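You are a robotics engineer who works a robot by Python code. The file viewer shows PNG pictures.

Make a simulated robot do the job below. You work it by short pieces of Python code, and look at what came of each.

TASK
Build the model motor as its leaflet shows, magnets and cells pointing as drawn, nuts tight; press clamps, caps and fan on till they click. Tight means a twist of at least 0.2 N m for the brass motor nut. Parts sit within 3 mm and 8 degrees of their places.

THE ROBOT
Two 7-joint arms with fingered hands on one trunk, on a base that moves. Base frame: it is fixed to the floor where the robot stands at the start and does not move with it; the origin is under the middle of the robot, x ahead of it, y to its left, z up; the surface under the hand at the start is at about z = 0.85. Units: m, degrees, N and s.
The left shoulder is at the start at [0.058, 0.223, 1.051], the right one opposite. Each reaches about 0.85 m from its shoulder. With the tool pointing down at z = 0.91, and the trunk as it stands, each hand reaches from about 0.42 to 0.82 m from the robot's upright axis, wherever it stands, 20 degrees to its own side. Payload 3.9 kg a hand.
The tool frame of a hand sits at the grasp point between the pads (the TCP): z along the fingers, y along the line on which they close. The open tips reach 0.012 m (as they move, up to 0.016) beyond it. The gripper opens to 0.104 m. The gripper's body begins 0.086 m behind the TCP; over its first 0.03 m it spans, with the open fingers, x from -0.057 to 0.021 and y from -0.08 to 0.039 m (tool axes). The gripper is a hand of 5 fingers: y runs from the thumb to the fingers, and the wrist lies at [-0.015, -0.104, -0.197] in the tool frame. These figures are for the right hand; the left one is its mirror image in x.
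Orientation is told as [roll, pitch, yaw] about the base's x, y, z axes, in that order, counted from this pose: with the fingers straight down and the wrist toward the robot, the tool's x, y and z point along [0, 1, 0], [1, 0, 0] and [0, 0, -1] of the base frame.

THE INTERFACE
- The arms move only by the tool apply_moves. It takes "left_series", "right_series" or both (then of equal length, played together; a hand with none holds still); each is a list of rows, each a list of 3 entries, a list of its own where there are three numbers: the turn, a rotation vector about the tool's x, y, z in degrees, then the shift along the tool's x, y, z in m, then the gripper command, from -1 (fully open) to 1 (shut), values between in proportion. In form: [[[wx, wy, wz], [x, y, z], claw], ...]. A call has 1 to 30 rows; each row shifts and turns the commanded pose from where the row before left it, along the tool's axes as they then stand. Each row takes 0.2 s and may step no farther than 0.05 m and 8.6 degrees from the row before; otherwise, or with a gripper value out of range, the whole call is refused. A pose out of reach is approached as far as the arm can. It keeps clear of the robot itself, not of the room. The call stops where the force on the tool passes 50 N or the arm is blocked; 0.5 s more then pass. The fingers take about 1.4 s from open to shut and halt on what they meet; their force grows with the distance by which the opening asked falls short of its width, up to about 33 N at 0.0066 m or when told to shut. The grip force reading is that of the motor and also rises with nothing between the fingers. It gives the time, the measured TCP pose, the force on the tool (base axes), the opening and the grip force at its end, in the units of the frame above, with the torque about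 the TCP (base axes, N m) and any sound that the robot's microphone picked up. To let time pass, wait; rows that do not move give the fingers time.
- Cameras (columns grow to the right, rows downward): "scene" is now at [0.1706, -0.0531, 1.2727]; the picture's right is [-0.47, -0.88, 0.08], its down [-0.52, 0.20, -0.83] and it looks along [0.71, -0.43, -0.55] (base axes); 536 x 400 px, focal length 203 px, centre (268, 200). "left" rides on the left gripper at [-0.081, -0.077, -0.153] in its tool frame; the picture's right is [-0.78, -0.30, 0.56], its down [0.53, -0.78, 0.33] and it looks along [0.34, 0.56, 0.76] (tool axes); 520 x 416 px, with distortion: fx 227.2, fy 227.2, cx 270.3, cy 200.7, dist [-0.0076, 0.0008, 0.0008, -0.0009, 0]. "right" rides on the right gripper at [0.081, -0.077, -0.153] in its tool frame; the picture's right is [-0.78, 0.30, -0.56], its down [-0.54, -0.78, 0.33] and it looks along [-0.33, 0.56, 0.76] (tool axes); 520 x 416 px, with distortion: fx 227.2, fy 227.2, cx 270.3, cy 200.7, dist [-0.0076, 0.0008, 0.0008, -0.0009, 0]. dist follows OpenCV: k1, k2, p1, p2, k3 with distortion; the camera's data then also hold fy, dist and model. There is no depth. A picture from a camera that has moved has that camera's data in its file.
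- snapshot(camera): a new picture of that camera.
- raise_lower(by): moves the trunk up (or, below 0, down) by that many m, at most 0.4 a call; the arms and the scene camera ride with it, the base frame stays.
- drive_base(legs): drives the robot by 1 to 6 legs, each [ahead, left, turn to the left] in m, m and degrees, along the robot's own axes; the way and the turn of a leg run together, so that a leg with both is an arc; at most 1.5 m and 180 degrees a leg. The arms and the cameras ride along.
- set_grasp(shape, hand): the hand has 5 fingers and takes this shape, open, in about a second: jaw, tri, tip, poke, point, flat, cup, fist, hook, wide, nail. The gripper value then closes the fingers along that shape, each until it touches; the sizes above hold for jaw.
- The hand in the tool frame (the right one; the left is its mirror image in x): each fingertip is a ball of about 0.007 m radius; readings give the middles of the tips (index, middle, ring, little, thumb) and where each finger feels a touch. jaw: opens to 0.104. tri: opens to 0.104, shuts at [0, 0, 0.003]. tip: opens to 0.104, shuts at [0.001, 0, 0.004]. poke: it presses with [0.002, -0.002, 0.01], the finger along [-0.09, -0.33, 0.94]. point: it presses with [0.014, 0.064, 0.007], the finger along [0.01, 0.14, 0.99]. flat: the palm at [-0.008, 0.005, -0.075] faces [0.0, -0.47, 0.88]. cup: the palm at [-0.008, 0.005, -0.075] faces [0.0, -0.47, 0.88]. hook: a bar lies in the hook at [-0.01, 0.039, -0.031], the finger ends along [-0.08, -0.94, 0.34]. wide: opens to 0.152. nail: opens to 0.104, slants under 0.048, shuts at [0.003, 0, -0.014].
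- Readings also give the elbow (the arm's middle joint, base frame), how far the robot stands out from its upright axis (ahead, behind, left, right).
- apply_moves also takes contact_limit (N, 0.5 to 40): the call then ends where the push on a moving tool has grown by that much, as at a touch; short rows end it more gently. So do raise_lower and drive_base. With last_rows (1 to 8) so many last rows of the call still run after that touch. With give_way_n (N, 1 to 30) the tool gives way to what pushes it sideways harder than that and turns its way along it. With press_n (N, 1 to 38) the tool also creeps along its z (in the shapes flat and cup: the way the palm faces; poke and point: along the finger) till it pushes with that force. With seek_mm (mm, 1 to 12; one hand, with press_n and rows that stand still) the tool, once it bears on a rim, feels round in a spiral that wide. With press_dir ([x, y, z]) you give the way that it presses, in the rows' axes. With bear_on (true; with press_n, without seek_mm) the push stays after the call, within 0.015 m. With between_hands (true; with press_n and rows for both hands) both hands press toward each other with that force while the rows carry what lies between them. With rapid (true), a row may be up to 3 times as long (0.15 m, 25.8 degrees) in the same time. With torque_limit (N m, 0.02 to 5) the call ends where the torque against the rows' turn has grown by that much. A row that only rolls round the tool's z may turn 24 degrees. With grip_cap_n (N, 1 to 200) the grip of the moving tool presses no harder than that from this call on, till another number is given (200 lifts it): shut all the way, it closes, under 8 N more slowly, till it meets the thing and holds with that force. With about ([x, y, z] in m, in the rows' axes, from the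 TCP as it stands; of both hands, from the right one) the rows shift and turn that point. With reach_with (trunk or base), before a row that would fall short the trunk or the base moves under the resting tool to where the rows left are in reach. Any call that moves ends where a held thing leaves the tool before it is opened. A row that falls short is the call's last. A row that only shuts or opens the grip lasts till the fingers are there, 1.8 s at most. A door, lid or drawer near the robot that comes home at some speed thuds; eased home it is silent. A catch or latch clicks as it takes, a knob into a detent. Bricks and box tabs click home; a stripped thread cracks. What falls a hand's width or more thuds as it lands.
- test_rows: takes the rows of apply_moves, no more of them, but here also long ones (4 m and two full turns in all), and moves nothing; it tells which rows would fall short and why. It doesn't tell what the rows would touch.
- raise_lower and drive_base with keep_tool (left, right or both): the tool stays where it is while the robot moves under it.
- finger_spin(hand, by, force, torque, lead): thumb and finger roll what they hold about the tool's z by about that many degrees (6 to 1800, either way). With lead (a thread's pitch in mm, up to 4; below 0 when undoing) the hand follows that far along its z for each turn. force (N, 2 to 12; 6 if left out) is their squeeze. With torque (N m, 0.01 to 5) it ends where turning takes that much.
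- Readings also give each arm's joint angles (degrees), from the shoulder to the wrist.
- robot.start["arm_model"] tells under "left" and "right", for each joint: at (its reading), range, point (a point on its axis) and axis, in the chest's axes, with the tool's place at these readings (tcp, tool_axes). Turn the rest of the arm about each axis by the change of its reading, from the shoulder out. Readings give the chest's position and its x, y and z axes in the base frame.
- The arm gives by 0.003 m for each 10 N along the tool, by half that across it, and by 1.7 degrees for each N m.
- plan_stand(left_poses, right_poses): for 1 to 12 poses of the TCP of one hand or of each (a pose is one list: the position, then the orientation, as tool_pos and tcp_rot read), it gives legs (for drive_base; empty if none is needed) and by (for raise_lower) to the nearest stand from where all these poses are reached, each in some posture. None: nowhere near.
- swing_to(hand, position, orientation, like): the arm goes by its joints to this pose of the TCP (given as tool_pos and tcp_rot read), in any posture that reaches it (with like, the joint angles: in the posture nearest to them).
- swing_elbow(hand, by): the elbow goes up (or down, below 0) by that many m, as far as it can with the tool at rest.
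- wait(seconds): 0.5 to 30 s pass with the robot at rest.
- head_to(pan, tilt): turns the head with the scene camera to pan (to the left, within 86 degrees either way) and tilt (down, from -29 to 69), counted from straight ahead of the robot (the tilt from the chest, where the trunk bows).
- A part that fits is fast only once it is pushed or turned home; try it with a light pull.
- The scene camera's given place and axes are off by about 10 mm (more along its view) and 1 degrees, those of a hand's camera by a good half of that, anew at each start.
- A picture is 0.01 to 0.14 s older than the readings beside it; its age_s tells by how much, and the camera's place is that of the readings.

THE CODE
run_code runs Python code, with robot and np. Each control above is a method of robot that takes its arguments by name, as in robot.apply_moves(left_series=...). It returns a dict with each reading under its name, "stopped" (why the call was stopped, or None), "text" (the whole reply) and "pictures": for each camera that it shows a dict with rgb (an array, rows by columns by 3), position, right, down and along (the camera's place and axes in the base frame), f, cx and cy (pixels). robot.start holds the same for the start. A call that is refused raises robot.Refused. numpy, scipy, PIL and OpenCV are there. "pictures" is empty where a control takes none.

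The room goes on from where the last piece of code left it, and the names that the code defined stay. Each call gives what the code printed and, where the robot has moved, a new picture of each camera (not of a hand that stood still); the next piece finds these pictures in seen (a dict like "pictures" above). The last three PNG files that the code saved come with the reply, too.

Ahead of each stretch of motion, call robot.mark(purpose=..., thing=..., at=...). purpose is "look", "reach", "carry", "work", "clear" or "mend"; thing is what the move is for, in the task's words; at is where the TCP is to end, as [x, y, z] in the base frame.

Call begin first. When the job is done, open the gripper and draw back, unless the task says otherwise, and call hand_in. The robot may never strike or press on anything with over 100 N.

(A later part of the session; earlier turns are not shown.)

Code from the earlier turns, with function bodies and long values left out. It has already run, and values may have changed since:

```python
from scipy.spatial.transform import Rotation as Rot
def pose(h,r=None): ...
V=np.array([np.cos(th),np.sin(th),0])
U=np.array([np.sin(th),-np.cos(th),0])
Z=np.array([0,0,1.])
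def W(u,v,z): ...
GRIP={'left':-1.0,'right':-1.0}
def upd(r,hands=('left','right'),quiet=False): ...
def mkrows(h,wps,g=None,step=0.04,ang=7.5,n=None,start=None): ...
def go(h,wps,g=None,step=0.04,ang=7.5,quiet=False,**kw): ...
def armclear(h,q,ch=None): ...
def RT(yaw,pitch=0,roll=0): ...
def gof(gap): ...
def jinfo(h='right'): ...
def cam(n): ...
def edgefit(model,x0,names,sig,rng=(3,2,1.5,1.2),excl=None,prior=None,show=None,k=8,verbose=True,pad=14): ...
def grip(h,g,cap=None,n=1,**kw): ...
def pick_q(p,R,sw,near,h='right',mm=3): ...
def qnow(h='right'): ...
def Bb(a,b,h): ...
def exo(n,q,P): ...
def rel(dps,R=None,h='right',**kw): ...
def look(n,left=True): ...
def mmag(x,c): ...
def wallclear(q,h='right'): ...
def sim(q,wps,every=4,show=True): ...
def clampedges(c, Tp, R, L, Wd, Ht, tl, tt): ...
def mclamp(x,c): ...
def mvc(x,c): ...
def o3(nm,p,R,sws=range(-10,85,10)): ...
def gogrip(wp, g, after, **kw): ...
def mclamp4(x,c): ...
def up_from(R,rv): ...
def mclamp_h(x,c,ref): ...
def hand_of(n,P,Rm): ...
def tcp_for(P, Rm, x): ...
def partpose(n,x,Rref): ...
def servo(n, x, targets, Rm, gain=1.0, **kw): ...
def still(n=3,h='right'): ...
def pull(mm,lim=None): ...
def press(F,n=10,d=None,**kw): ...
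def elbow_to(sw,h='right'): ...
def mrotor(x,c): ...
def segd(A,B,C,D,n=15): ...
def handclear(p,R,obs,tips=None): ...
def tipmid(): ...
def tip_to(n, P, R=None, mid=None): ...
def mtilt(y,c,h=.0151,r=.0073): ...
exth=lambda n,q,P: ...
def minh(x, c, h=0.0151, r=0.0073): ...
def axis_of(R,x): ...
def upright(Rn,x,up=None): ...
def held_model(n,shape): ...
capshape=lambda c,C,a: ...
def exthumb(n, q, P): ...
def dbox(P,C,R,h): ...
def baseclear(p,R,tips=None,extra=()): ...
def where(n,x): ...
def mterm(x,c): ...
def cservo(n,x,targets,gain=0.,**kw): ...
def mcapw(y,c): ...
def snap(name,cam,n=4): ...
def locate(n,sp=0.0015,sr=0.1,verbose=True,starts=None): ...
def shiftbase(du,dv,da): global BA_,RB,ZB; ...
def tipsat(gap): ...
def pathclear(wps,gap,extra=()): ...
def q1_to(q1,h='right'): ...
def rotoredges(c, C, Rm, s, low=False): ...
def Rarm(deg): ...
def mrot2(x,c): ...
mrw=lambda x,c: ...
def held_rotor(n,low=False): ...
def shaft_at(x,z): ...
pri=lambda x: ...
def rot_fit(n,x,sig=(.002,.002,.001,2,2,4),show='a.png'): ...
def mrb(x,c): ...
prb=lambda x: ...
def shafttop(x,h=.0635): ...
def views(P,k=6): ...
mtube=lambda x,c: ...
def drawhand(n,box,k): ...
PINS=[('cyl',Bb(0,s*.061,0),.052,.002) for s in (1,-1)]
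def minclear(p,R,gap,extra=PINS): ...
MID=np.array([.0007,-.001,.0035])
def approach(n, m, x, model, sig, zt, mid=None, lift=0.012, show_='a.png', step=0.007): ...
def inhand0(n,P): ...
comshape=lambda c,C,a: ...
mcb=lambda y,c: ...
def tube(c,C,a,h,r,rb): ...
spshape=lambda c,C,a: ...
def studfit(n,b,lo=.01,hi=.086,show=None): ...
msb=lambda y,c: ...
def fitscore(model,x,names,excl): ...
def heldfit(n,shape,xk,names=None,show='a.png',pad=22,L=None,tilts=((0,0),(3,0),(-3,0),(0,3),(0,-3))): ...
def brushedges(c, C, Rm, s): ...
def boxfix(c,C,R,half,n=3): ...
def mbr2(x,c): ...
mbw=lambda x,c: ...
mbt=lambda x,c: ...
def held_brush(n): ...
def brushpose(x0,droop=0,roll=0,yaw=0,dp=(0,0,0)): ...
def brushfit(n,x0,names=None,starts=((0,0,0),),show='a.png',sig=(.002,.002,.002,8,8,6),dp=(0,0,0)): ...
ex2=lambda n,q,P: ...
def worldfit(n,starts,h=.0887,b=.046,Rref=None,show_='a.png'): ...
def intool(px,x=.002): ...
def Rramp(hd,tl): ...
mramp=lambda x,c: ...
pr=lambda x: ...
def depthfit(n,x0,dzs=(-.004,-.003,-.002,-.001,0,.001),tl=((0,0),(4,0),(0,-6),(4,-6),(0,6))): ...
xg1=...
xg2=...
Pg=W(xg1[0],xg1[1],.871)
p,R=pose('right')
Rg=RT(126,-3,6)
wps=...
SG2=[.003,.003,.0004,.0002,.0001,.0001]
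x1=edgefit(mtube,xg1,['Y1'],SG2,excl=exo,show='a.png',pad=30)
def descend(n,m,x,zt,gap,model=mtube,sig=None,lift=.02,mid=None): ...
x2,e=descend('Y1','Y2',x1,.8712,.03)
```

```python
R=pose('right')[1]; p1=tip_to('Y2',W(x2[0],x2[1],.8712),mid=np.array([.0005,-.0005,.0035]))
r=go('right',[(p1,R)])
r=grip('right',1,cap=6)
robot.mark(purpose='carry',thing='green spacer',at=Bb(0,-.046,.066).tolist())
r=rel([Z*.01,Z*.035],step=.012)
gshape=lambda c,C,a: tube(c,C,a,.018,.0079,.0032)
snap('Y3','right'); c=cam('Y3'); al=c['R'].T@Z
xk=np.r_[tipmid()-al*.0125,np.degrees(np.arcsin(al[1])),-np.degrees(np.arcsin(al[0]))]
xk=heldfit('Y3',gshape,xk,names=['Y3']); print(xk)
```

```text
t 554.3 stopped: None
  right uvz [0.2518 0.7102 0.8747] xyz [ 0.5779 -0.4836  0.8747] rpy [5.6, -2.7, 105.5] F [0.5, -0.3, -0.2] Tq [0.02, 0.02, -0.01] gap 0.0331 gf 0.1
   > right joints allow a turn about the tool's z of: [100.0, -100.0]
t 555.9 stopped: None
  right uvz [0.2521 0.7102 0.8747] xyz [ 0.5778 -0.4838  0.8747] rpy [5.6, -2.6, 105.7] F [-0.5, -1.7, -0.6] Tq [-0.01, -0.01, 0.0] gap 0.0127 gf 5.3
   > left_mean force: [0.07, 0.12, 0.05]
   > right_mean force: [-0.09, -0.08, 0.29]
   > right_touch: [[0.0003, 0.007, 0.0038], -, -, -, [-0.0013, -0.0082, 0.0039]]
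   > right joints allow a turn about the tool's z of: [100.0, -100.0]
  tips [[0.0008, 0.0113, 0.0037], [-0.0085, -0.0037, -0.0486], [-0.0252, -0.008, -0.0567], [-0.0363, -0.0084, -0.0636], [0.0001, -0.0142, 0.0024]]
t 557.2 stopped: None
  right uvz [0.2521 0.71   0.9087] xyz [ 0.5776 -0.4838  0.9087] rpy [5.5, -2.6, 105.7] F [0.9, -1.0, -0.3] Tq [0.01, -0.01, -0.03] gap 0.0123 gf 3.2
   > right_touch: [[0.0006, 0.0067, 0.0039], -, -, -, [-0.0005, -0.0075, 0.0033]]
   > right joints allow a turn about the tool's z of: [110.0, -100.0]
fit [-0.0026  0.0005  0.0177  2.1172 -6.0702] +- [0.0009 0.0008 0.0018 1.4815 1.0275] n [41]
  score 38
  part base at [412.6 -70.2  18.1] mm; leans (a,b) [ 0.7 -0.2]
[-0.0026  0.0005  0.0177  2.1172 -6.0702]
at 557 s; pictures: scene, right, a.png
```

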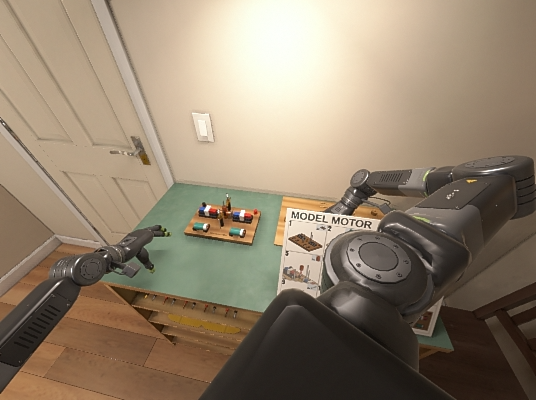

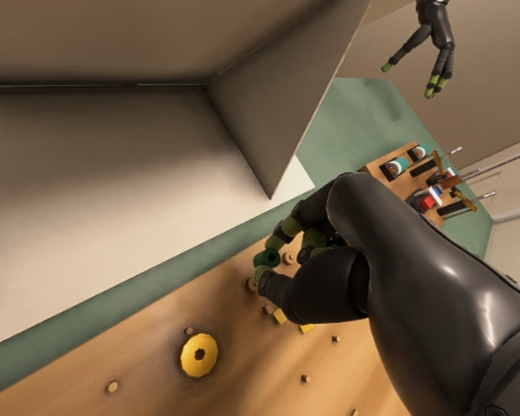

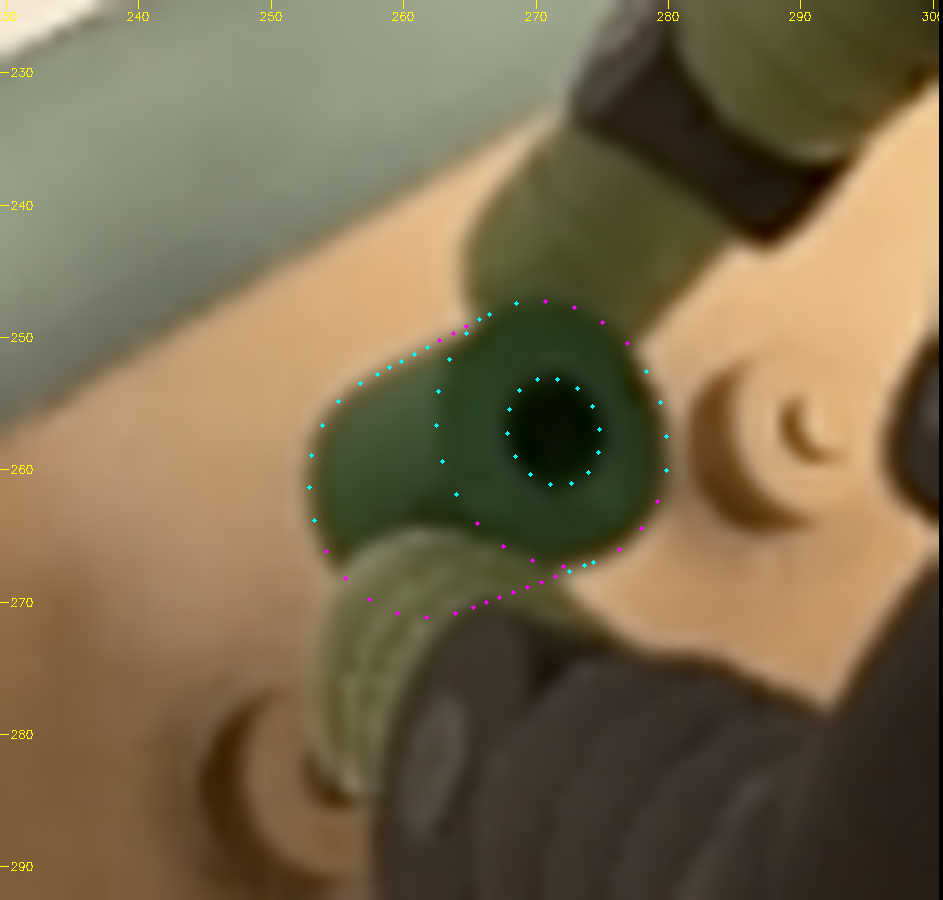

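```python
p,R=pose('right'); Rh=Rot.from_euler('z',-8,degrees=True).as_matrix()@R; xk=np.r_[-.0015,0,.016,xk[3:]]
ph=Bb(0,-.046,.103)-Rh@xk[:3]+U*.001-V*.0005
wps=[(W(.22,.75,.945),R),(W(.10,.78,1.0),Rh),(ph+Z*.025+U*.05,Rh),(ph+Z*.005,Rh),(ph,Rh)]
q=sim(qnow(),wps+[(ph-Z*.054,Rh)],every=4); print(baseclear(ph-Z*.054,Rh,extra=PINS))
r=go('right',wps,step=.035,ang=7)
look('Y4'); xk=heldfit('Y4',gshape,xk); xs=studfit('Y4',-.046,lo=.055)
```

```text
[0.188 0.758 0.96 ] yaw  124 [  83  105 -107   81  138  -75 -100] sw 70 leaf 83 wall 100
   [0.087 0.777 1.001] yaw  118 [  85   96 -100   81  134  -72  -82] sw 78 leaf 91 wall 88
   [-0.023  0.749  1.01 ] yaw  118 [ 86  85 -98  83 131 -65 -68] sw 81 leaf 87 wall 114
   [-0.132  0.728  1.008] yaw  118 [ 87  69 -98  76 129 -60 -61] sw 82 leaf 84 wall 135
   [-0.161  0.728  0.938] yaw  118 [ 78  61 -98  66 133 -54 -68] sw 77 leaf 59 wall 134
   err 0.0001 min leaf 57 wall 87 margin 26 end [ 78  61 -98  66 133 -54 -68] sw 77
{8: (np.float64(30.0), 12), 9: (np.float64(12.5), 10), 10: (np.float64(22.4), 13), 11: (np.float64(2.7), 0), 14: (np.float64(3.8), 0), 'studF': (np.float64(-0.7), 0)}
t 561.2 stopped: None
  right uvz [-0.1612  0.7302  0.9914] xyz [ 0.7406 -0.1034  0.9914] rpy [5.9, -2.5, 97.7] F [0.2, 0.0, -0.5] Tq [0.0, 0.02, 0.03] gap 0.0124 gf 3.5
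   > right_touch: [[0.0009, 0.007, 0.0041], -, -, -, [-0.0003, -0.0072, 0.0029]]
   > right joints allow a turn about the tool's z of: [220.0, -60.0]
  locate Y4 rot [ 0.   -0.    0.12] shift mm [-1.7   0.36 -1.66] n 215 score 141 med|r| 0.23
  locate Y4l rot [-0.09  0.07  0.08] shift mm [ 0.37  0.5  -0.18] n 243 score 169 med|r| 0.23
fit [-0.0015 -0.0008  0.0145  2.071  -7.0396] +- [0.0002 0.0003 0.0002 1.1684 0.8872] n [44, 44]
  score 67
  part base at [ -0.3 -43.1 102.4] mm; leans (a,b) [ 0.9 -0.8]
  stud [  0.09 -46.04   3.08]
at 561 s; pictures: scene, right, a.png
```

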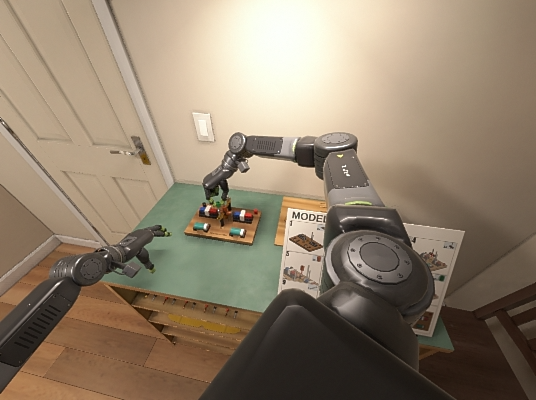

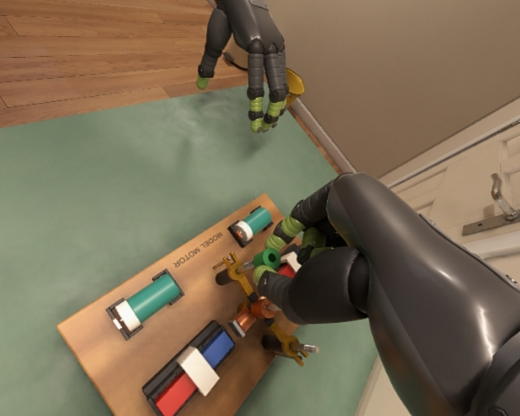

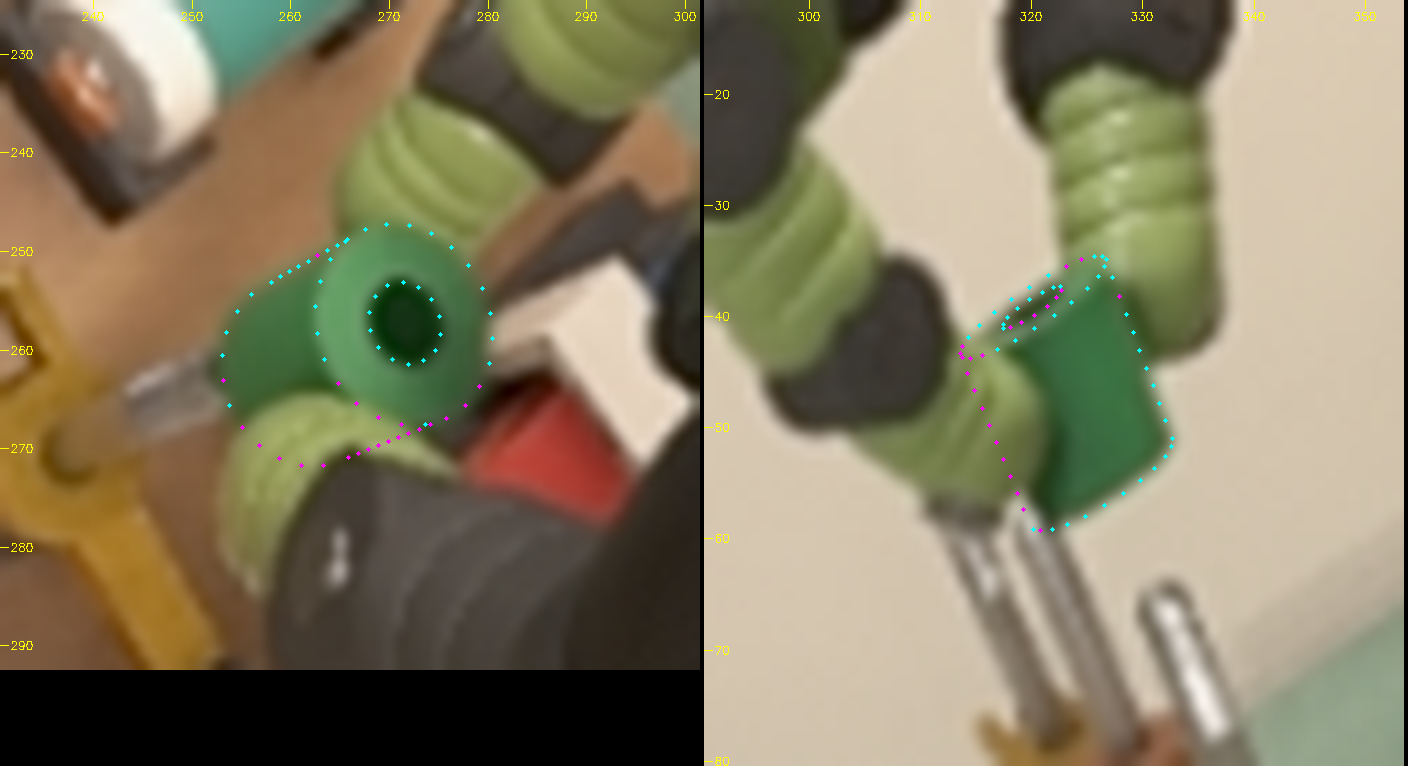

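```python
r=cservo('Y4',xk,[Bb(0,-.046,.098),Bb(0,-.046,.0935)],gain=.7,step=.005)
look('Y5'); xk=heldfit('Y5',gshape,xk,tilts=((0,0),)); xs=studfit('Y5',-.046,lo=.055)
```

```text
t 562.4 stopped: None
  right uvz [-0.1618  0.7269  0.9822] xyz [ 0.7377 -0.1017  0.9822] rpy [6.6, -2.2, 97.7] F [0.5, 0.1, 0.5] Tq [-0.02, 0.0, 0.02] gap 0.0124 gf 3.3
   > right_touch: [[0.001, 0.0065, 0.0035], -, -, -, [0.0, -0.0074, 0.0038]]
   > right joints allow a turn about the tool's z of: [220.0, -60.0]
  locate Y5 rot [-0.02 -0.01  0.09] shift mm [-0.37  0.9  -2.12] n 186 score 132 med|r| 0.21
  locate Y5l rot [-0.09  0.06  0.05] shift mm [ 0.28  0.56 -0.14] n 242 score 162 med|r| 0.22
fit [-0.0016 -0.001   0.0143  2.3946 -7.7285] +- [0.0003 0.0003 0.0002 1.2341 0.9428] n [47, 47]
  score 71
  part base at [  0.7 -45.7  92.9] mm; leans (a,b) [ 0.3 -1.1]
  stud [ -0.05 -45.97   2.97]
at 562 s; pictures: scene, right, a.png
```

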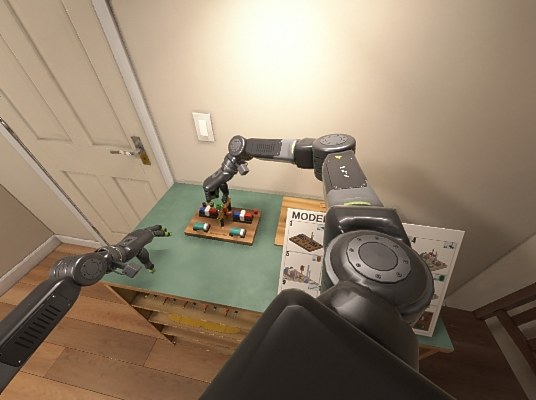

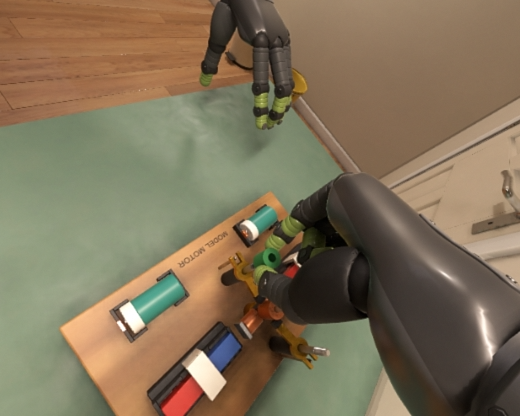

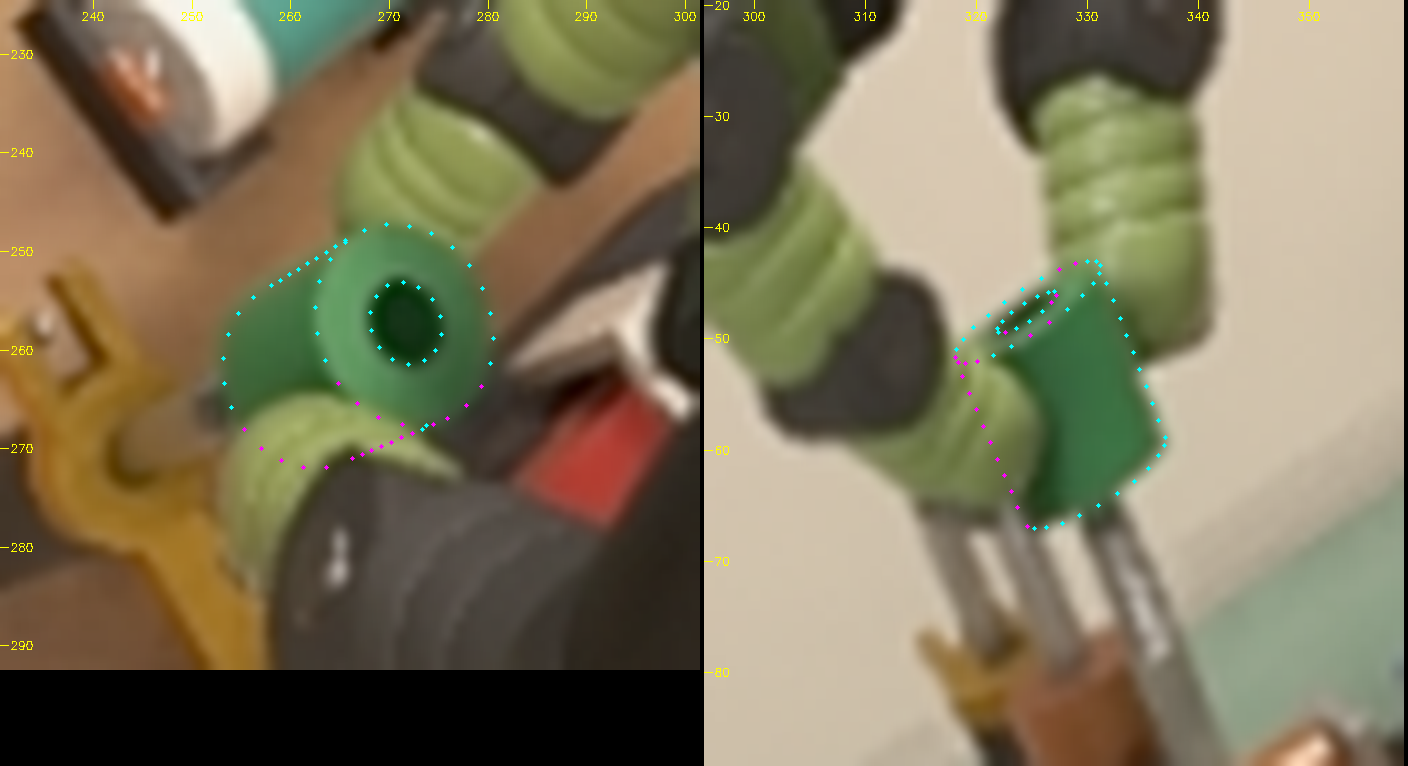

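```python
r=cservo('Y5',xk,[Bb(0,-.046,.091),Bb(0,-.046,.083)],step=.002,contact_limit=2.5)
if not r['stopped']:
    r=rel([-Z*.034],step=.005,contact_limit=3)
look('Y6'); xk=heldfit('Y6',gshape,xk,tilts=((0,0),))
```

```text
t 564.1 stopped: None
  right uvz [-0.1619  0.7259  0.9714] xyz [ 0.7368 -0.1013  0.9714] rpy [6.6, -2.2, 97.7] F [0.1, -0.1, 0.2] Tq [0.01, 0.01, -0.01] gap 0.0124 gf 3.3
   > right_touch: [[0.0008, 0.0065, 0.004], -, -, -, [0.0, -0.0068, 0.0027]]
   > right joints allow a turn about the tool's z of: [220.0, -50.0]
t 566.3 stopped: None
  right uvz [-0.162   0.7276  0.9388] xyz [ 0.7384 -0.1018  0.9388] rpy [6.6, -2.2, 97.7] F [1.1, 0.0, 1.2] Tq [0.01, -0.02, -0.06] gap 0.0122 gf 2.7
   > right_touch: [[0.0019, 0.0074, 0.0043], -, -, -, [0.0002, -0.0071, 0.0027]]
   > right joints allow a turn about the tool's z of: [30.0, -50.0]
  locate Y6 rot [-0.01 -0.01  0.08] shift mm [-0.63 -0.43 -1.19] n 156 score 108 med|r| 0.25
  locate Y6l rot [-0.08  0.05  0.07] shift mm [ 0.19  0.47 -0.15] n 242 score 162 med|r| 0.23
fit [-0.0017 -0.0006  0.0141  1.4169 -8.0451] +- [0.0002 0.0004 0.0002 1.3841 0.9182] n [36, 48]
  score 61
  part base at [ -0.1 -46.4  50.7] mm; leans (a,b) [ 1.4 -0.9]
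at 566 s; pictures: scene, right, a.png
```

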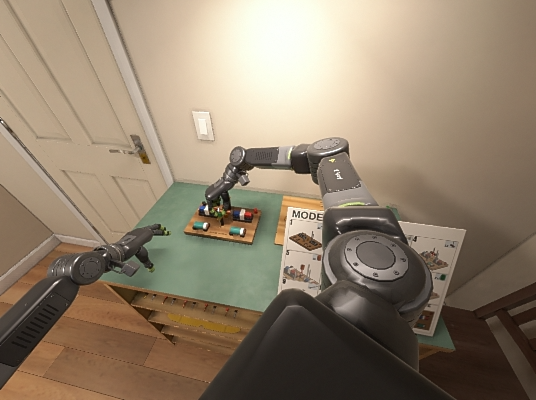

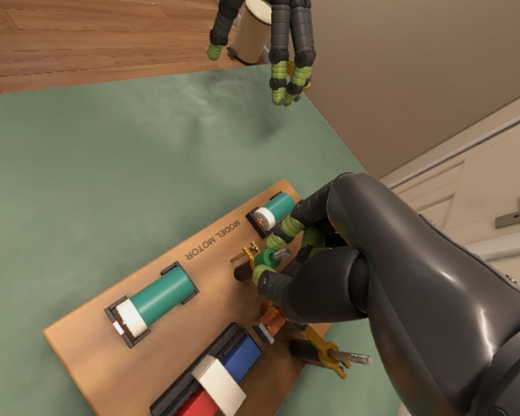

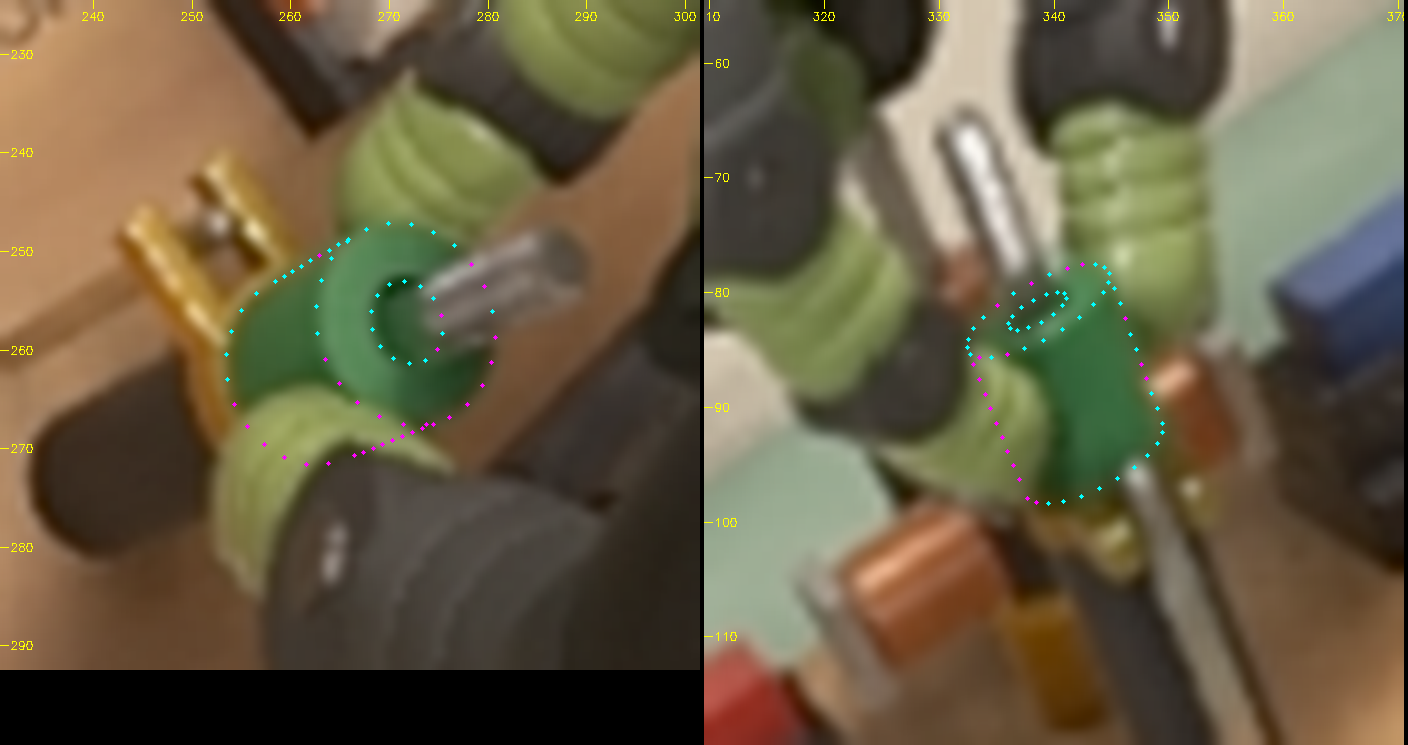

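```python
xg2[2:]=[.8765,.018,.0079,.0032]; Pg=W(xg2[0],xg2[1],.871); p,R=pose('right')
for yw,ro in ((-30,0),(-40,6),(-50,8),(-60,8)):
    Rg=RT(yw,-3,ro); print(yw,ro)
    wps=[(p+Z*.045,R),(W(-.06,.77,1.015),RT(95,-3,6)),(W(.15,.85,1.0),RT(40,-3,6)),(W(.38,.91,.96),RT(yw+15,-3,ro)),(Pg+Z*.045-V*.01,Rg),(Pg,Rg)]
    q=sim(qnow(),wps,every=4,show=(yw==-50))
```

```text
-30 0
   err 0.0001 min leaf 25 wall -9 margin 2 end [ 105  109 -145   48   75  -26   59] sw 54
-40 6
   err 0.0001 min leaf 16 wall -4 margin 4 end [ 108  111 -143   50   67  -30   73] sw 59
-50 8
   [-0.137  0.738  0.991] yaw  113 [ 87  69 -99  75 129 -56 -57] sw 80 leaf 77 wall 130
   [-0.037  0.779  1.013] yaw   89 [  91   90 -101   91  118  -48  -37] sw 83 leaf 83 wall 135
   [0.054 0.813 1.007] yaw   65 [  89  105 -101   98  105  -40  -15] sw 82 leaf 82 wall 124
   [0.144 0.848 1.   ] yaw   42 [  84  115 -100  101   90  -35    8] sw 78 leaf 78 wall 97
   [0.218 0.868 0.988] yaw   18 [  82  121 -102  103   68  -33   42] sw 74 leaf 67 wall 84
   [0.29  0.887 0.976] yaw   -6 [  87  124 -106  101   53  -42   68] sw 76 leaf 52 wall 63
   [0.363 0.906 0.963] yaw  -29 [  91  124 -110   94   47  -52   86] sw 77 leaf 43 wall 49
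   [0.461 0.938 0.931] yaw  -45 [  95  120 -118   74   51  -48   88] sw 72 leaf 35 wall 24
   [0.505 0.963 0.871] yaw  -50 [ 111  111 -143   51   60  -36   87] sw 61 leaf 15 wall 2
   err 0.0001 min leaf 15 wall 2 margin 4 end [ 111  111 -143   51   60  -36   87] sw 61
-60 8
   err 0.0041 min leaf 24 wall 5 margin 0 end [ 113  108 -147   49   61  -43   97] sw 60
at 566 s; pictures: none, as the robot has not moved
```

```python
for yw,ro in ((-45,8),(-55,8)):
    Rq=RT(yw,-3,ro); o=[]
    for sw in (20,30,40,50,60):
        q=pick_q(Pg,Rq,sw,np.array([70,100,-110,51,60,-36,87.]),'right',0)
        if q is not None: o.append('%d:%s L%.0f W%.0f'%(sw,q.round().astype(int).tolist(),1000*armclear('right',q),1000*wallclear(q)))
    print(yw,ro,' | '.join(o))
Rg=RT(-52,-3,8)
wps=[(p+Z*.045,R),(W(-.06,.77,1.015),RT(95,-3,6)),(W(.15,.85,1.0),RT(40,-3,6))]
q=sim(qnow(),wps,show=False)
for q1 in (55,65,75):
    best=min([qq for qq in (pick_q(*wps[-1],sw,q,'right',0) for sw in range(40,90,1)) if qq is not None],key=lambda qq:abs(qq[0]-q1)); print(best.round())
    q2=sim(best,[(W(.38,.91,.96),RT(-37,-3,8)),(Pg+Z*.045-V*.01,Rg),(Pg,Rg)],show=False)
    q3=sim(q2,[(Pg+Z*.045-V*.01,Rg),(W(.38,.91,.97),RT(-37,-3,8)),(W(.1,.85,1.01),RT(30,-3,8)),(Bb(0,.046,.13),RT(60,-3,8)),(Bb(0,.046,.065),RT(60,-3,8))],show=False)
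```

```text
-45 8 20:[69, 98, -140, 51, 90, -15, 91] L62 W-1 | 30:[83, 102, -145, 51, 82, -19, 90] L53 W-1 | 40:[93, 105, -146, 51, 75, -24, 87] L42 W-1 | 50:[102, 108, -145, 51, 69, -28, 84] L29 W-1 | 60:[109, 112, -142, 51, 63, -32, 81] L15 W-1
-55 8 20:[63, 96, -134, 50, 88, -23, 101] L66 W5 | 30:[83, 99, -145, 50, 80, -27, 100] L57 W5 | 60:[111, 109, -145, 50, 60, -40, 92] L19 W5
   err 0.0001 min leaf 63 wall 96 margin 31 end [  84  116 -100  101   89  -34   10] sw 78
[ 55. 115. -84. 101. 102. -21.   7.]
   err 0.0002 min leaf 60 wall 3 margin 5 end [  75   98 -142   50   84  -23   99] sw 25
   err 0.0002 min leaf 25 wall 7 margin 14 end [ 57  67 -68  76  80 -38  13] sw 90
[ 65. 115. -90. 101.  97. -26.   9.]
   err 0.0002 min leaf 50 wall 3 margin 1 end [  89  102 -146   50   76  -27   97] sw 35
   err 0.0002 min leaf 36 wall 7 margin 11 end [ 64  68 -77  76  82 -35  14] sw 86
[ 76. 115. -95. 101.  92. -30.  10.]
   err 0.0001 min leaf 33 wall 3 margin 1 end [ 102  106 -146   50   67  -33   93] sw 49
   err 0.0001 min leaf 40 wall 7 margin 10 end [ 70  68 -87  76  85 -33  14] sw 82
at 566 s; pictures: none, as the robot has not moved
```

```python
robot.mark(purpose='clear',thing='green spacer',at=(p+Z*.045).tolist())
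r=grip('right',gof(.027))
Rg=RT(-56,-4,8)
r=go('right',[(p+Z*.045,R)],step=.015)
robot.mark(purpose='reach',thing='second green spacer',at=Pg.tolist())
r=go('right',wps[1:],step=.04,ang=8); jinfo('right')
r=q1_to(60)
w2=[(W(.38,.91,.96),RT(-40,-3,8)),(Pg+Z*.04-V*.008,Rg)]
q=sim(qnow(),w2+[(Pg,Rg)],show=False)
rows=mkrows('right',w2+[(Pg,Rg)],None,.04,8); print(len(rows),robot.test_rows(right_series=rows)['text'].split('\n')[0][:300])
```

```text
t 567.9 stopped: None
  right uvz [-0.1622  0.7266  0.9377] xyz [ 0.7376 -0.1013  0.9377] rpy [6.6, -2.2, 97.7] F [0.3, 1.3, 0.2] Tq [-0.01, 0.0, 0.0] gap 0.0279 gf 0.1
   > left_mean force: [-0.05, 0.0, 0.11]
   > right_mean force: [0.39, -0.3, 0.48]
   > right joints allow a turn about the tool's z of: [30.0, -50.0]
  tips [[0.0004, 0.021, 0.0045], [-0.0083, -0.0048, -0.0476], [-0.0248, -0.0061, -0.0561], [-0.0375, -0.0073, -0.0635], [0.0002, -0.0221, 0.0031]]
t 569.3 stopped: None
  right uvz [-0.1626  0.729   0.9827] xyz [ 0.74   -0.1017  0.9827] rpy [6.6, -2.2, 97.7] F [0.4, 1.3, -0.4] Tq [0.0, 0.0, 0.02] gap 0.0284 gf 0.1
   > right joints allow a turn about the tool's z of: [220.0, -50.0]
t 572.7 stopped: None
  right uvz [0.1515 0.8496 0.9999] xyz [ 0.7435 -0.4381  0.9999] rpy [6.6, -2.9, 19.5] F [-0.4, 0.1, 0.5] Tq [0.0, -0.03, -0.03] gap 0.0284 gf 0.1
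   > right joints allow a turn about the tool's z of: [0.0, 0.0]
  joints [80.4, 115.5, -98.0, 101.1, 90.7, -32.3, 10.2] sw 76 clear 84 tips [[0.0004, 0.021, 0.0045], [-0.0084, -0.0026, -0.0478], [-0.0261, -0.0071, -0.0557], [-0.0373, -0.0077, -0.0618], [0.0002, -0.0221, 0.0031]] trunk [-0.377, 0.015]
  elbow by 0.043 [ 60. 115. -87. 101.  99. -23.   8.]
t 573.8 stopped: None
  right uvz [0.1508 0.8487 0.9992] xyz [ 0.7429 -0.4372  0.9992] rpy [6.6, -2.9, 19.5] F [0.4, 0.4, -0.4] Tq [0.0, -0.01, -0.02] gap 0.0284 gf 0.1
  joints [62.9, 114.8, -89.3, 101.1, 97.5, -23.9, 9.2] sw 65 clear 99 tips [[0.0004, 0.021, 0.0045], [-0.0084, -0.0026, -0.0478], [-0.0261, -0.0071, -0.0557], [-0.0373, -0.0077, -0.0618], [0.0002, -0.0221, 0.0031]] trunk [-0.377, 0.015]
   err 0.0067 min leaf 60 wall 2 margin 0 end [  83   97 -147   50   80  -27  105] sw 28
17 every row is in reach
at 574 s; pictures: scene, right
```

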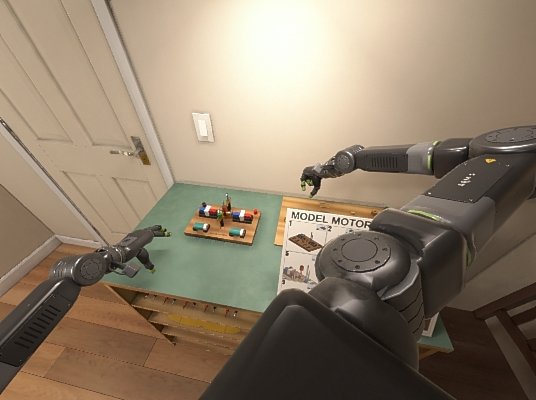

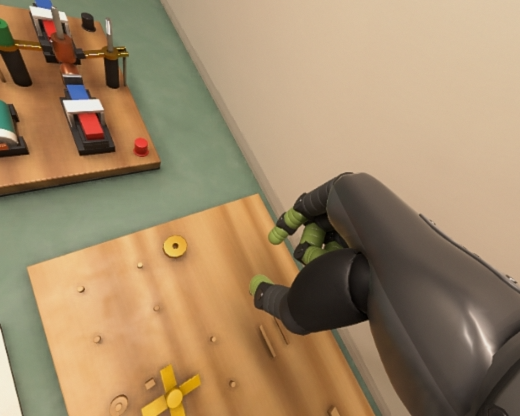

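```python
r=go('right',w2,step=.04,ang=8); jinfo('right')
snap('Y7','right')
x1=edgefit(mtube,xg2,['Y7'],SG2,excl=exo,show='a.png',pad=30)
```

```text
t 577.5 stopped: None
  right uvz [0.5067 0.9555 0.9153] xyz [ 0.7189 -0.808   0.9153] rpy [8.3, -4.3, -76.2] F [0.2, -0.1, -0.2] Tq [0.02, -0.03, 0.02] gap 0.0284 gf 0.0
   > right joints allow a turn about the tool's z of: [40.0, -70.0]
  joints [79.4, 109.0, -123.9, 60.7, 63.3, -38.7, 102.3] sw 49 clear 64 tips [[0.0004, 0.021, 0.0045], [-0.0084, -0.0026, -0.0478], [-0.0261, -0.0071, -0.0557], [-0.0373, -0.0077, -0.0618], [0.0002, -0.0221, 0.0031]] trunk [-0.377, 0.015]
fit [0.5067 0.9628 0.8765 0.018  0.0079 0.0032] +- [0.0004 0.0001 0.0008 0.0004 0.0001 0.0001] n [66]
at 577 s; pictures: scene, right, a.png
```

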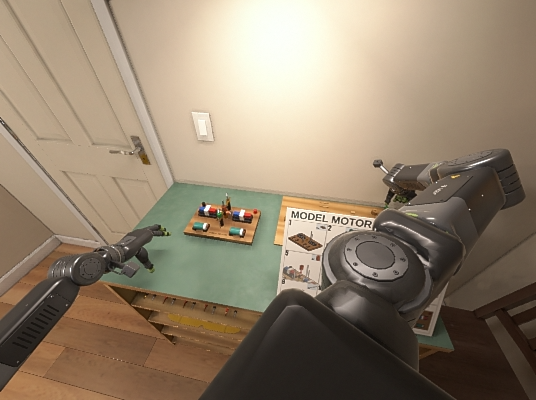

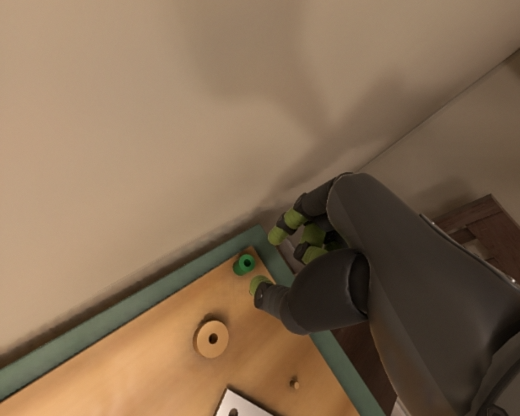

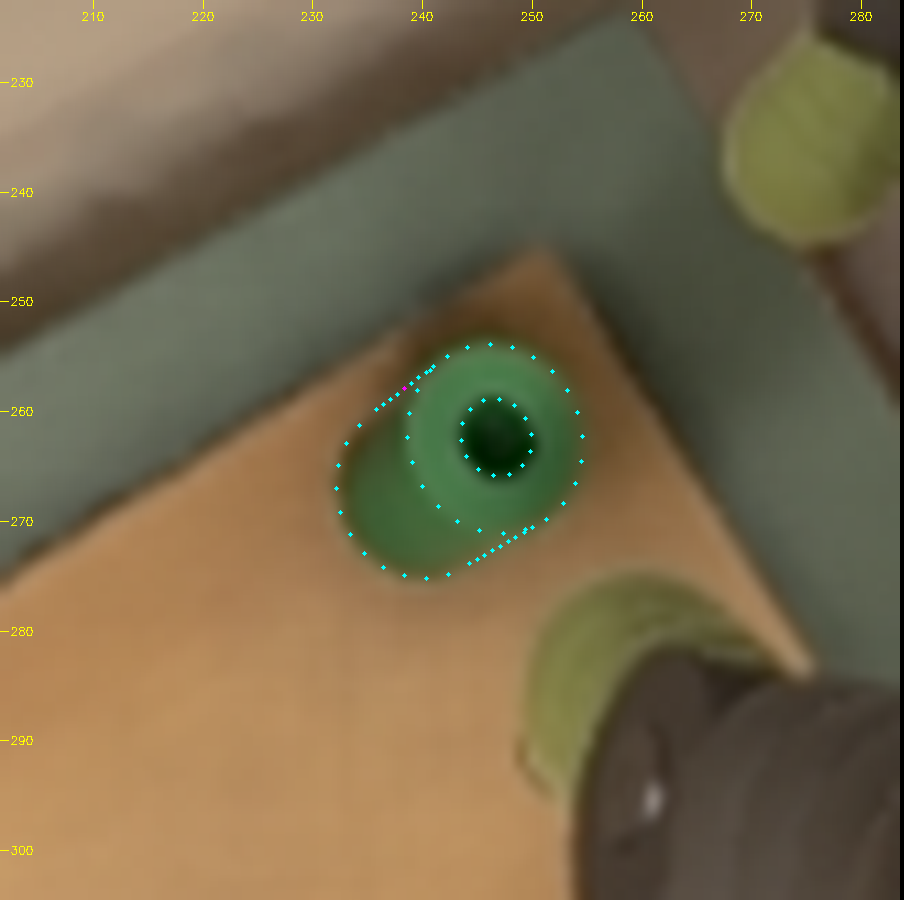

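```python
R=pose('right')[1]; p1=tip_to('Y7',W(x1[0],x1[1],.8712),mid=MID)
r=go('right',[(p1+Z*.022,R)],step=.012)
r=go('right',[(p1,R)],step=.007,contact_limit=2.5); jinfo('right')
snap('Y8','right'); x2=edgefit(mtube,x1,['Y8'],SG2,excl=exo,show='a.png',pad=25); c=cam('Y8'); e=c['R'].T@(W(x2[0],x2[1],.8712)-c['p']); print('part in tool',(1e3*e).round(1),'tips',(1e3*tipmid()).round(1))
```

```text
t 579.4 stopped: None
  right uvz [0.5073 0.9607 0.8956] xyz [ 0.7236 -0.8104  0.8956] rpy [8.2, -4.3, -76.2] F [0.2, -0.7, -0.1] Tq [-0.04, -0.01, 0.01] gap 0.0284 gf 0.0
   > right joints allow a turn about the tool's z of: [30.0, -70.0]
t 581.0 stopped: None
  right uvz [0.5086 0.9631 0.8759] xyz [ 0.7254 -0.8124  0.8759] rpy [8.3, -4.3, -76.2] F [0.4, -0.1, 0.1] Tq [-0.01, -0.02, -0.04] gap 0.0284 gf 0.0
   > right joints allow a turn about the tool's z of: [30.0, -30.0]
  joints [80.3, 99.7, -141.9, 52.0, 74.4, -28.1, 106.6] sw 31 clear 61 tips [[0.0004, 0.021, 0.0045], [-0.0084, -0.0026, -0.0478], [-0.0261, -0.0071, -0.0557], [-0.0373, -0.0077, -0.0618], [0.0002, -0.0221, 0.0031]] trunk [-0.377, 0.015]
fit [0.507  0.9629 0.8765 0.0179 0.008  0.0033] +- [0.0005 0.0001 0.0008 0.0004 0.0001 0.0001] n [60]
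part in tool [ 0.1 -1.8  4.6] tips [ 0.3 -0.6  3.8]
at 581 s; pictures: scene, right, a.png
```

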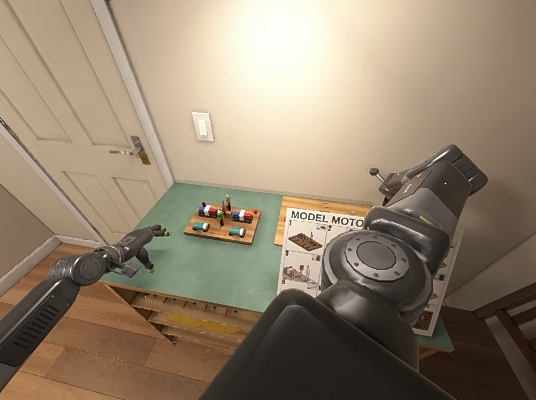

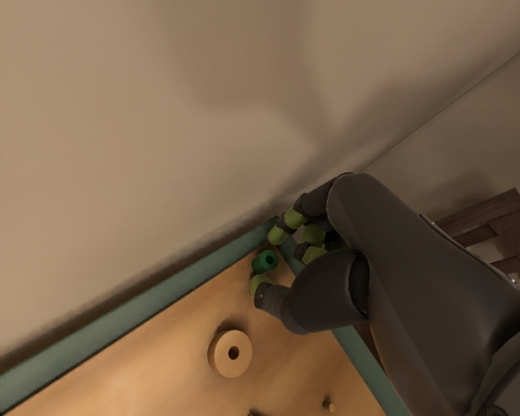

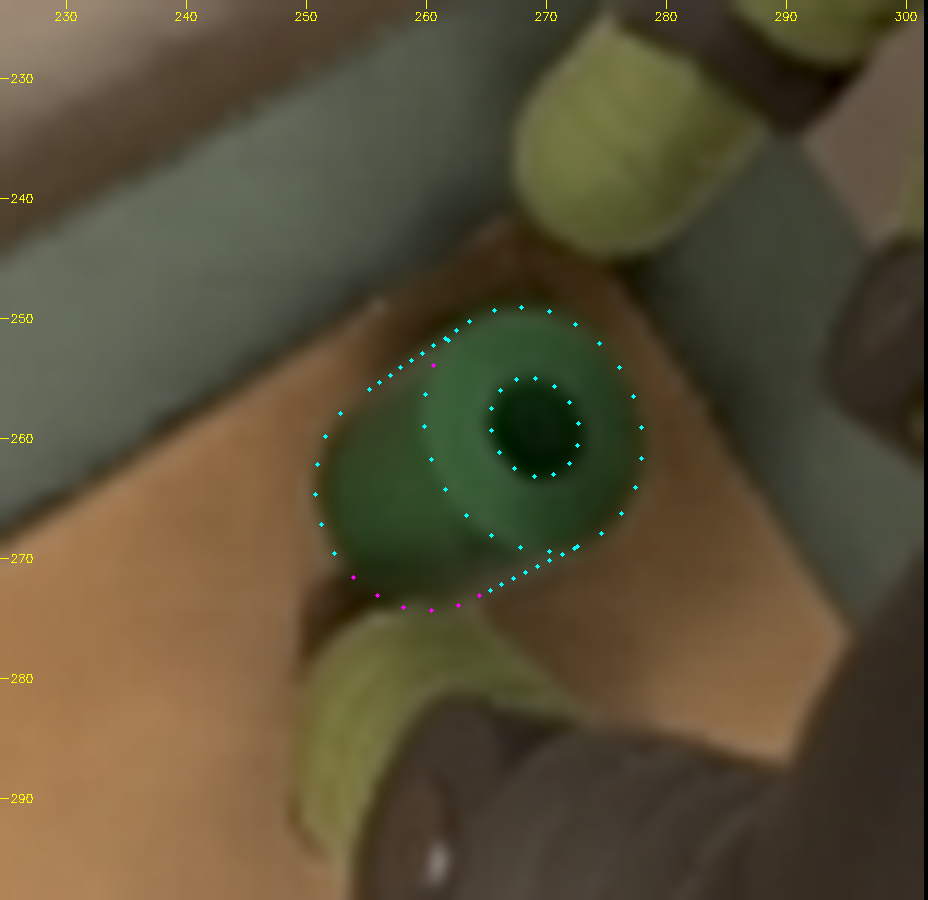

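```python
p1=tip_to('Y8',W(x2[0],x2[1],.8712),mid=np.array([.0003,-.0002,.0038]))
r=go('right',[(p1,R)])
r=grip('right',1,cap=6)
robot.mark(purpose='carry',thing='second green spacer',at=Bb(0,.046,.066).tolist())
r=rel([Z*.01,Z*.04-V*.008],step=.012)
snap('Y9','right'); c=cam('Y9'); al=c['R'].T@Z
xk=np.r_[tipmid()-al*.0115,np.degrees(np.arcsin(al[1])),-np.degrees(np.arcsin(al[0]))]
xk=heldfit('Y9',gshape,xk,names=['Y9']); print(xk); jinfo('right')
p,R=pose('right'); xk=np.r_[tipmid()+np.array([0,.0008,0])-axis_of(np.eye(3),xk)*-.0112*np.sign(axis_of(np.eye(3),xk)[2]),xk[3:]]; print(xk)
Rh=RT(70,-4,8); ph=Bb(0,.046,.103)-Rh@xk[:3]+U*.001-V*.0005
wps=[(W(.38,.91,.97),RT(-37,-4,8)),(W(.12,.85,1.01),RT(30,-4,8)),(ph+Z*.025+U*.05,Rh),(ph+Z*.005,Rh),(ph,Rh)]
q=sim(qnow(),wps+[(ph-Z*.054,Rh)],every=4); print(baseclear(ph-Z*.054,Rh,extra=PINS))
```

```text
t 581.4 stopped: None
  right uvz [0.507  0.9644 0.8752] xyz [ 0.7272 -0.8114  0.8752] rpy [8.2, -4.4, -76.2] F [-0.8, -0.1, 0.3] Tq [0.0, 0.05, -0.02] gap 0.0284 gf 0.1
   > right joints allow a turn about the tool's z of: [30.0, -30.0]
t 583.1 stopped: None
  right uvz [0.5067 0.964  0.8749] xyz [ 0.7269 -0.8109  0.8749] rpy [8.2, -4.3, -76.2] F [0.2, 0.2, 0.9] Tq [0.01, -0.03, -0.01] gap 0.0103 gf 5.3
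   > left_mean force: [0.13, 0.1, 0.24]
   > right_mean force: [0.02, -0.02, 0.13]
   > right_touch: [[-0.0001, 0.0081, 0.0045], -, -, -, [0.0007, -0.0068, 0.0038]]
   > right joints allow a turn about the tool's z of: [30.0, -30.0]
  tips [[-0.0003, 0.0131, 0.004], [-0.0087, -0.0031, -0.0521], [-0.0256, -0.0068, -0.0608], [-0.0356, -0.0068, -0.0677], [0.0001, -0.0129, 0.0028]]
t 584.5 stopped: None
  right uvz [0.5067 0.9549 0.915 ] xyz [ 0.7184 -0.8078  0.915 ] rpy [8.2, -4.3, -76.3] F [-0.6, -0.7, -0.6] Tq [-0.02, -0.01, 0.0] gap 0.0102 gf 6.1
   > right_touch: [[-0.0004, 0.0074, 0.0039], -, -, -, [0.0005, -0.0072, 0.0042]]
   > right joints allow a turn about the tool's z of: [40.0, -60.0]
fit [-0.0015  0.0003  0.0163  2.3863 -8.2431] +- [0.0009 0.0009 0.002  1.7022 1.2956] n [39]
  score 32
  part base at [673.5 172.3  26. ] mm; leans (a,b) [-1.6 -1. ]
[-0.0015  0.0003  0.0163  2.3863 -8.2431]
  joints [72.5, 107.6, -122.8, 61.0, 65.8, -35.8, 105.2] sw 42 clear 70 tips [[-0.0003, 0.0131, 0.004], [-0.0078, -0.002, -0.0592], [-0.0248, -0.0043, -0.0653], [-0.0375, -0.0054, -0.0707], [0.0014, -0.0132, 0.0027]] trunk [-0.377, 0.015]
[-0.0011  0.0003  0.0144  2.3863 -8.2431]
   [0.471 0.939 0.932] yaw  -50 [  70  112 -115   72   57  -40  107] sw 49 leaf 72 wall 26
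   [0.37  0.908 0.971] yaw  -34 [  67  119 -102   94   49  -46  104] sw 58 leaf 78 wall 49
   [0.281 0.887 0.985] yaw  -11 [ 65 120 -97 103  47 -38  91] sw 61 leaf 78 wall 63
   [0.191 0.866 0.999] yaw   12 [ 59 117 -89 106  55 -29  72] sw 62 leaf 89 wall 84
   [0.097 0.847 1.011] yaw   34 [ 51 110 -77 104  76 -24  41] sw 64 leaf 103 wall 101
   [-0.018  0.832  1.013] yaw   54 [ 53  94 -67  95  90 -34  13] sw 78 leaf 101 wall 105
   [-0.131  0.82   1.007] yaw   70 [ 59  74 -62  79  95 -46  -7] sw 93 leaf 50 wall 113
   [-0.161  0.82   0.936] yaw   70 [ 55  65 -64  70  94 -39 -11] sw 92 leaf 21 wall 113
   err 0.0001 min leaf 21 wall 21 margin 27 end [ 55  65 -64  70  94 -39 -11] sw 92
{8: (np.float64(28.4), 12), 9: (np.float64(28.6), 12), 10: (np.float64(22.6), 12), 12: (np.float64(1.1), 0), 13: (np.float64(5.3), 0), 'studB': (np.float64(-1.3), 0)}
at 585 s; pictures: scene, right, a.png
```

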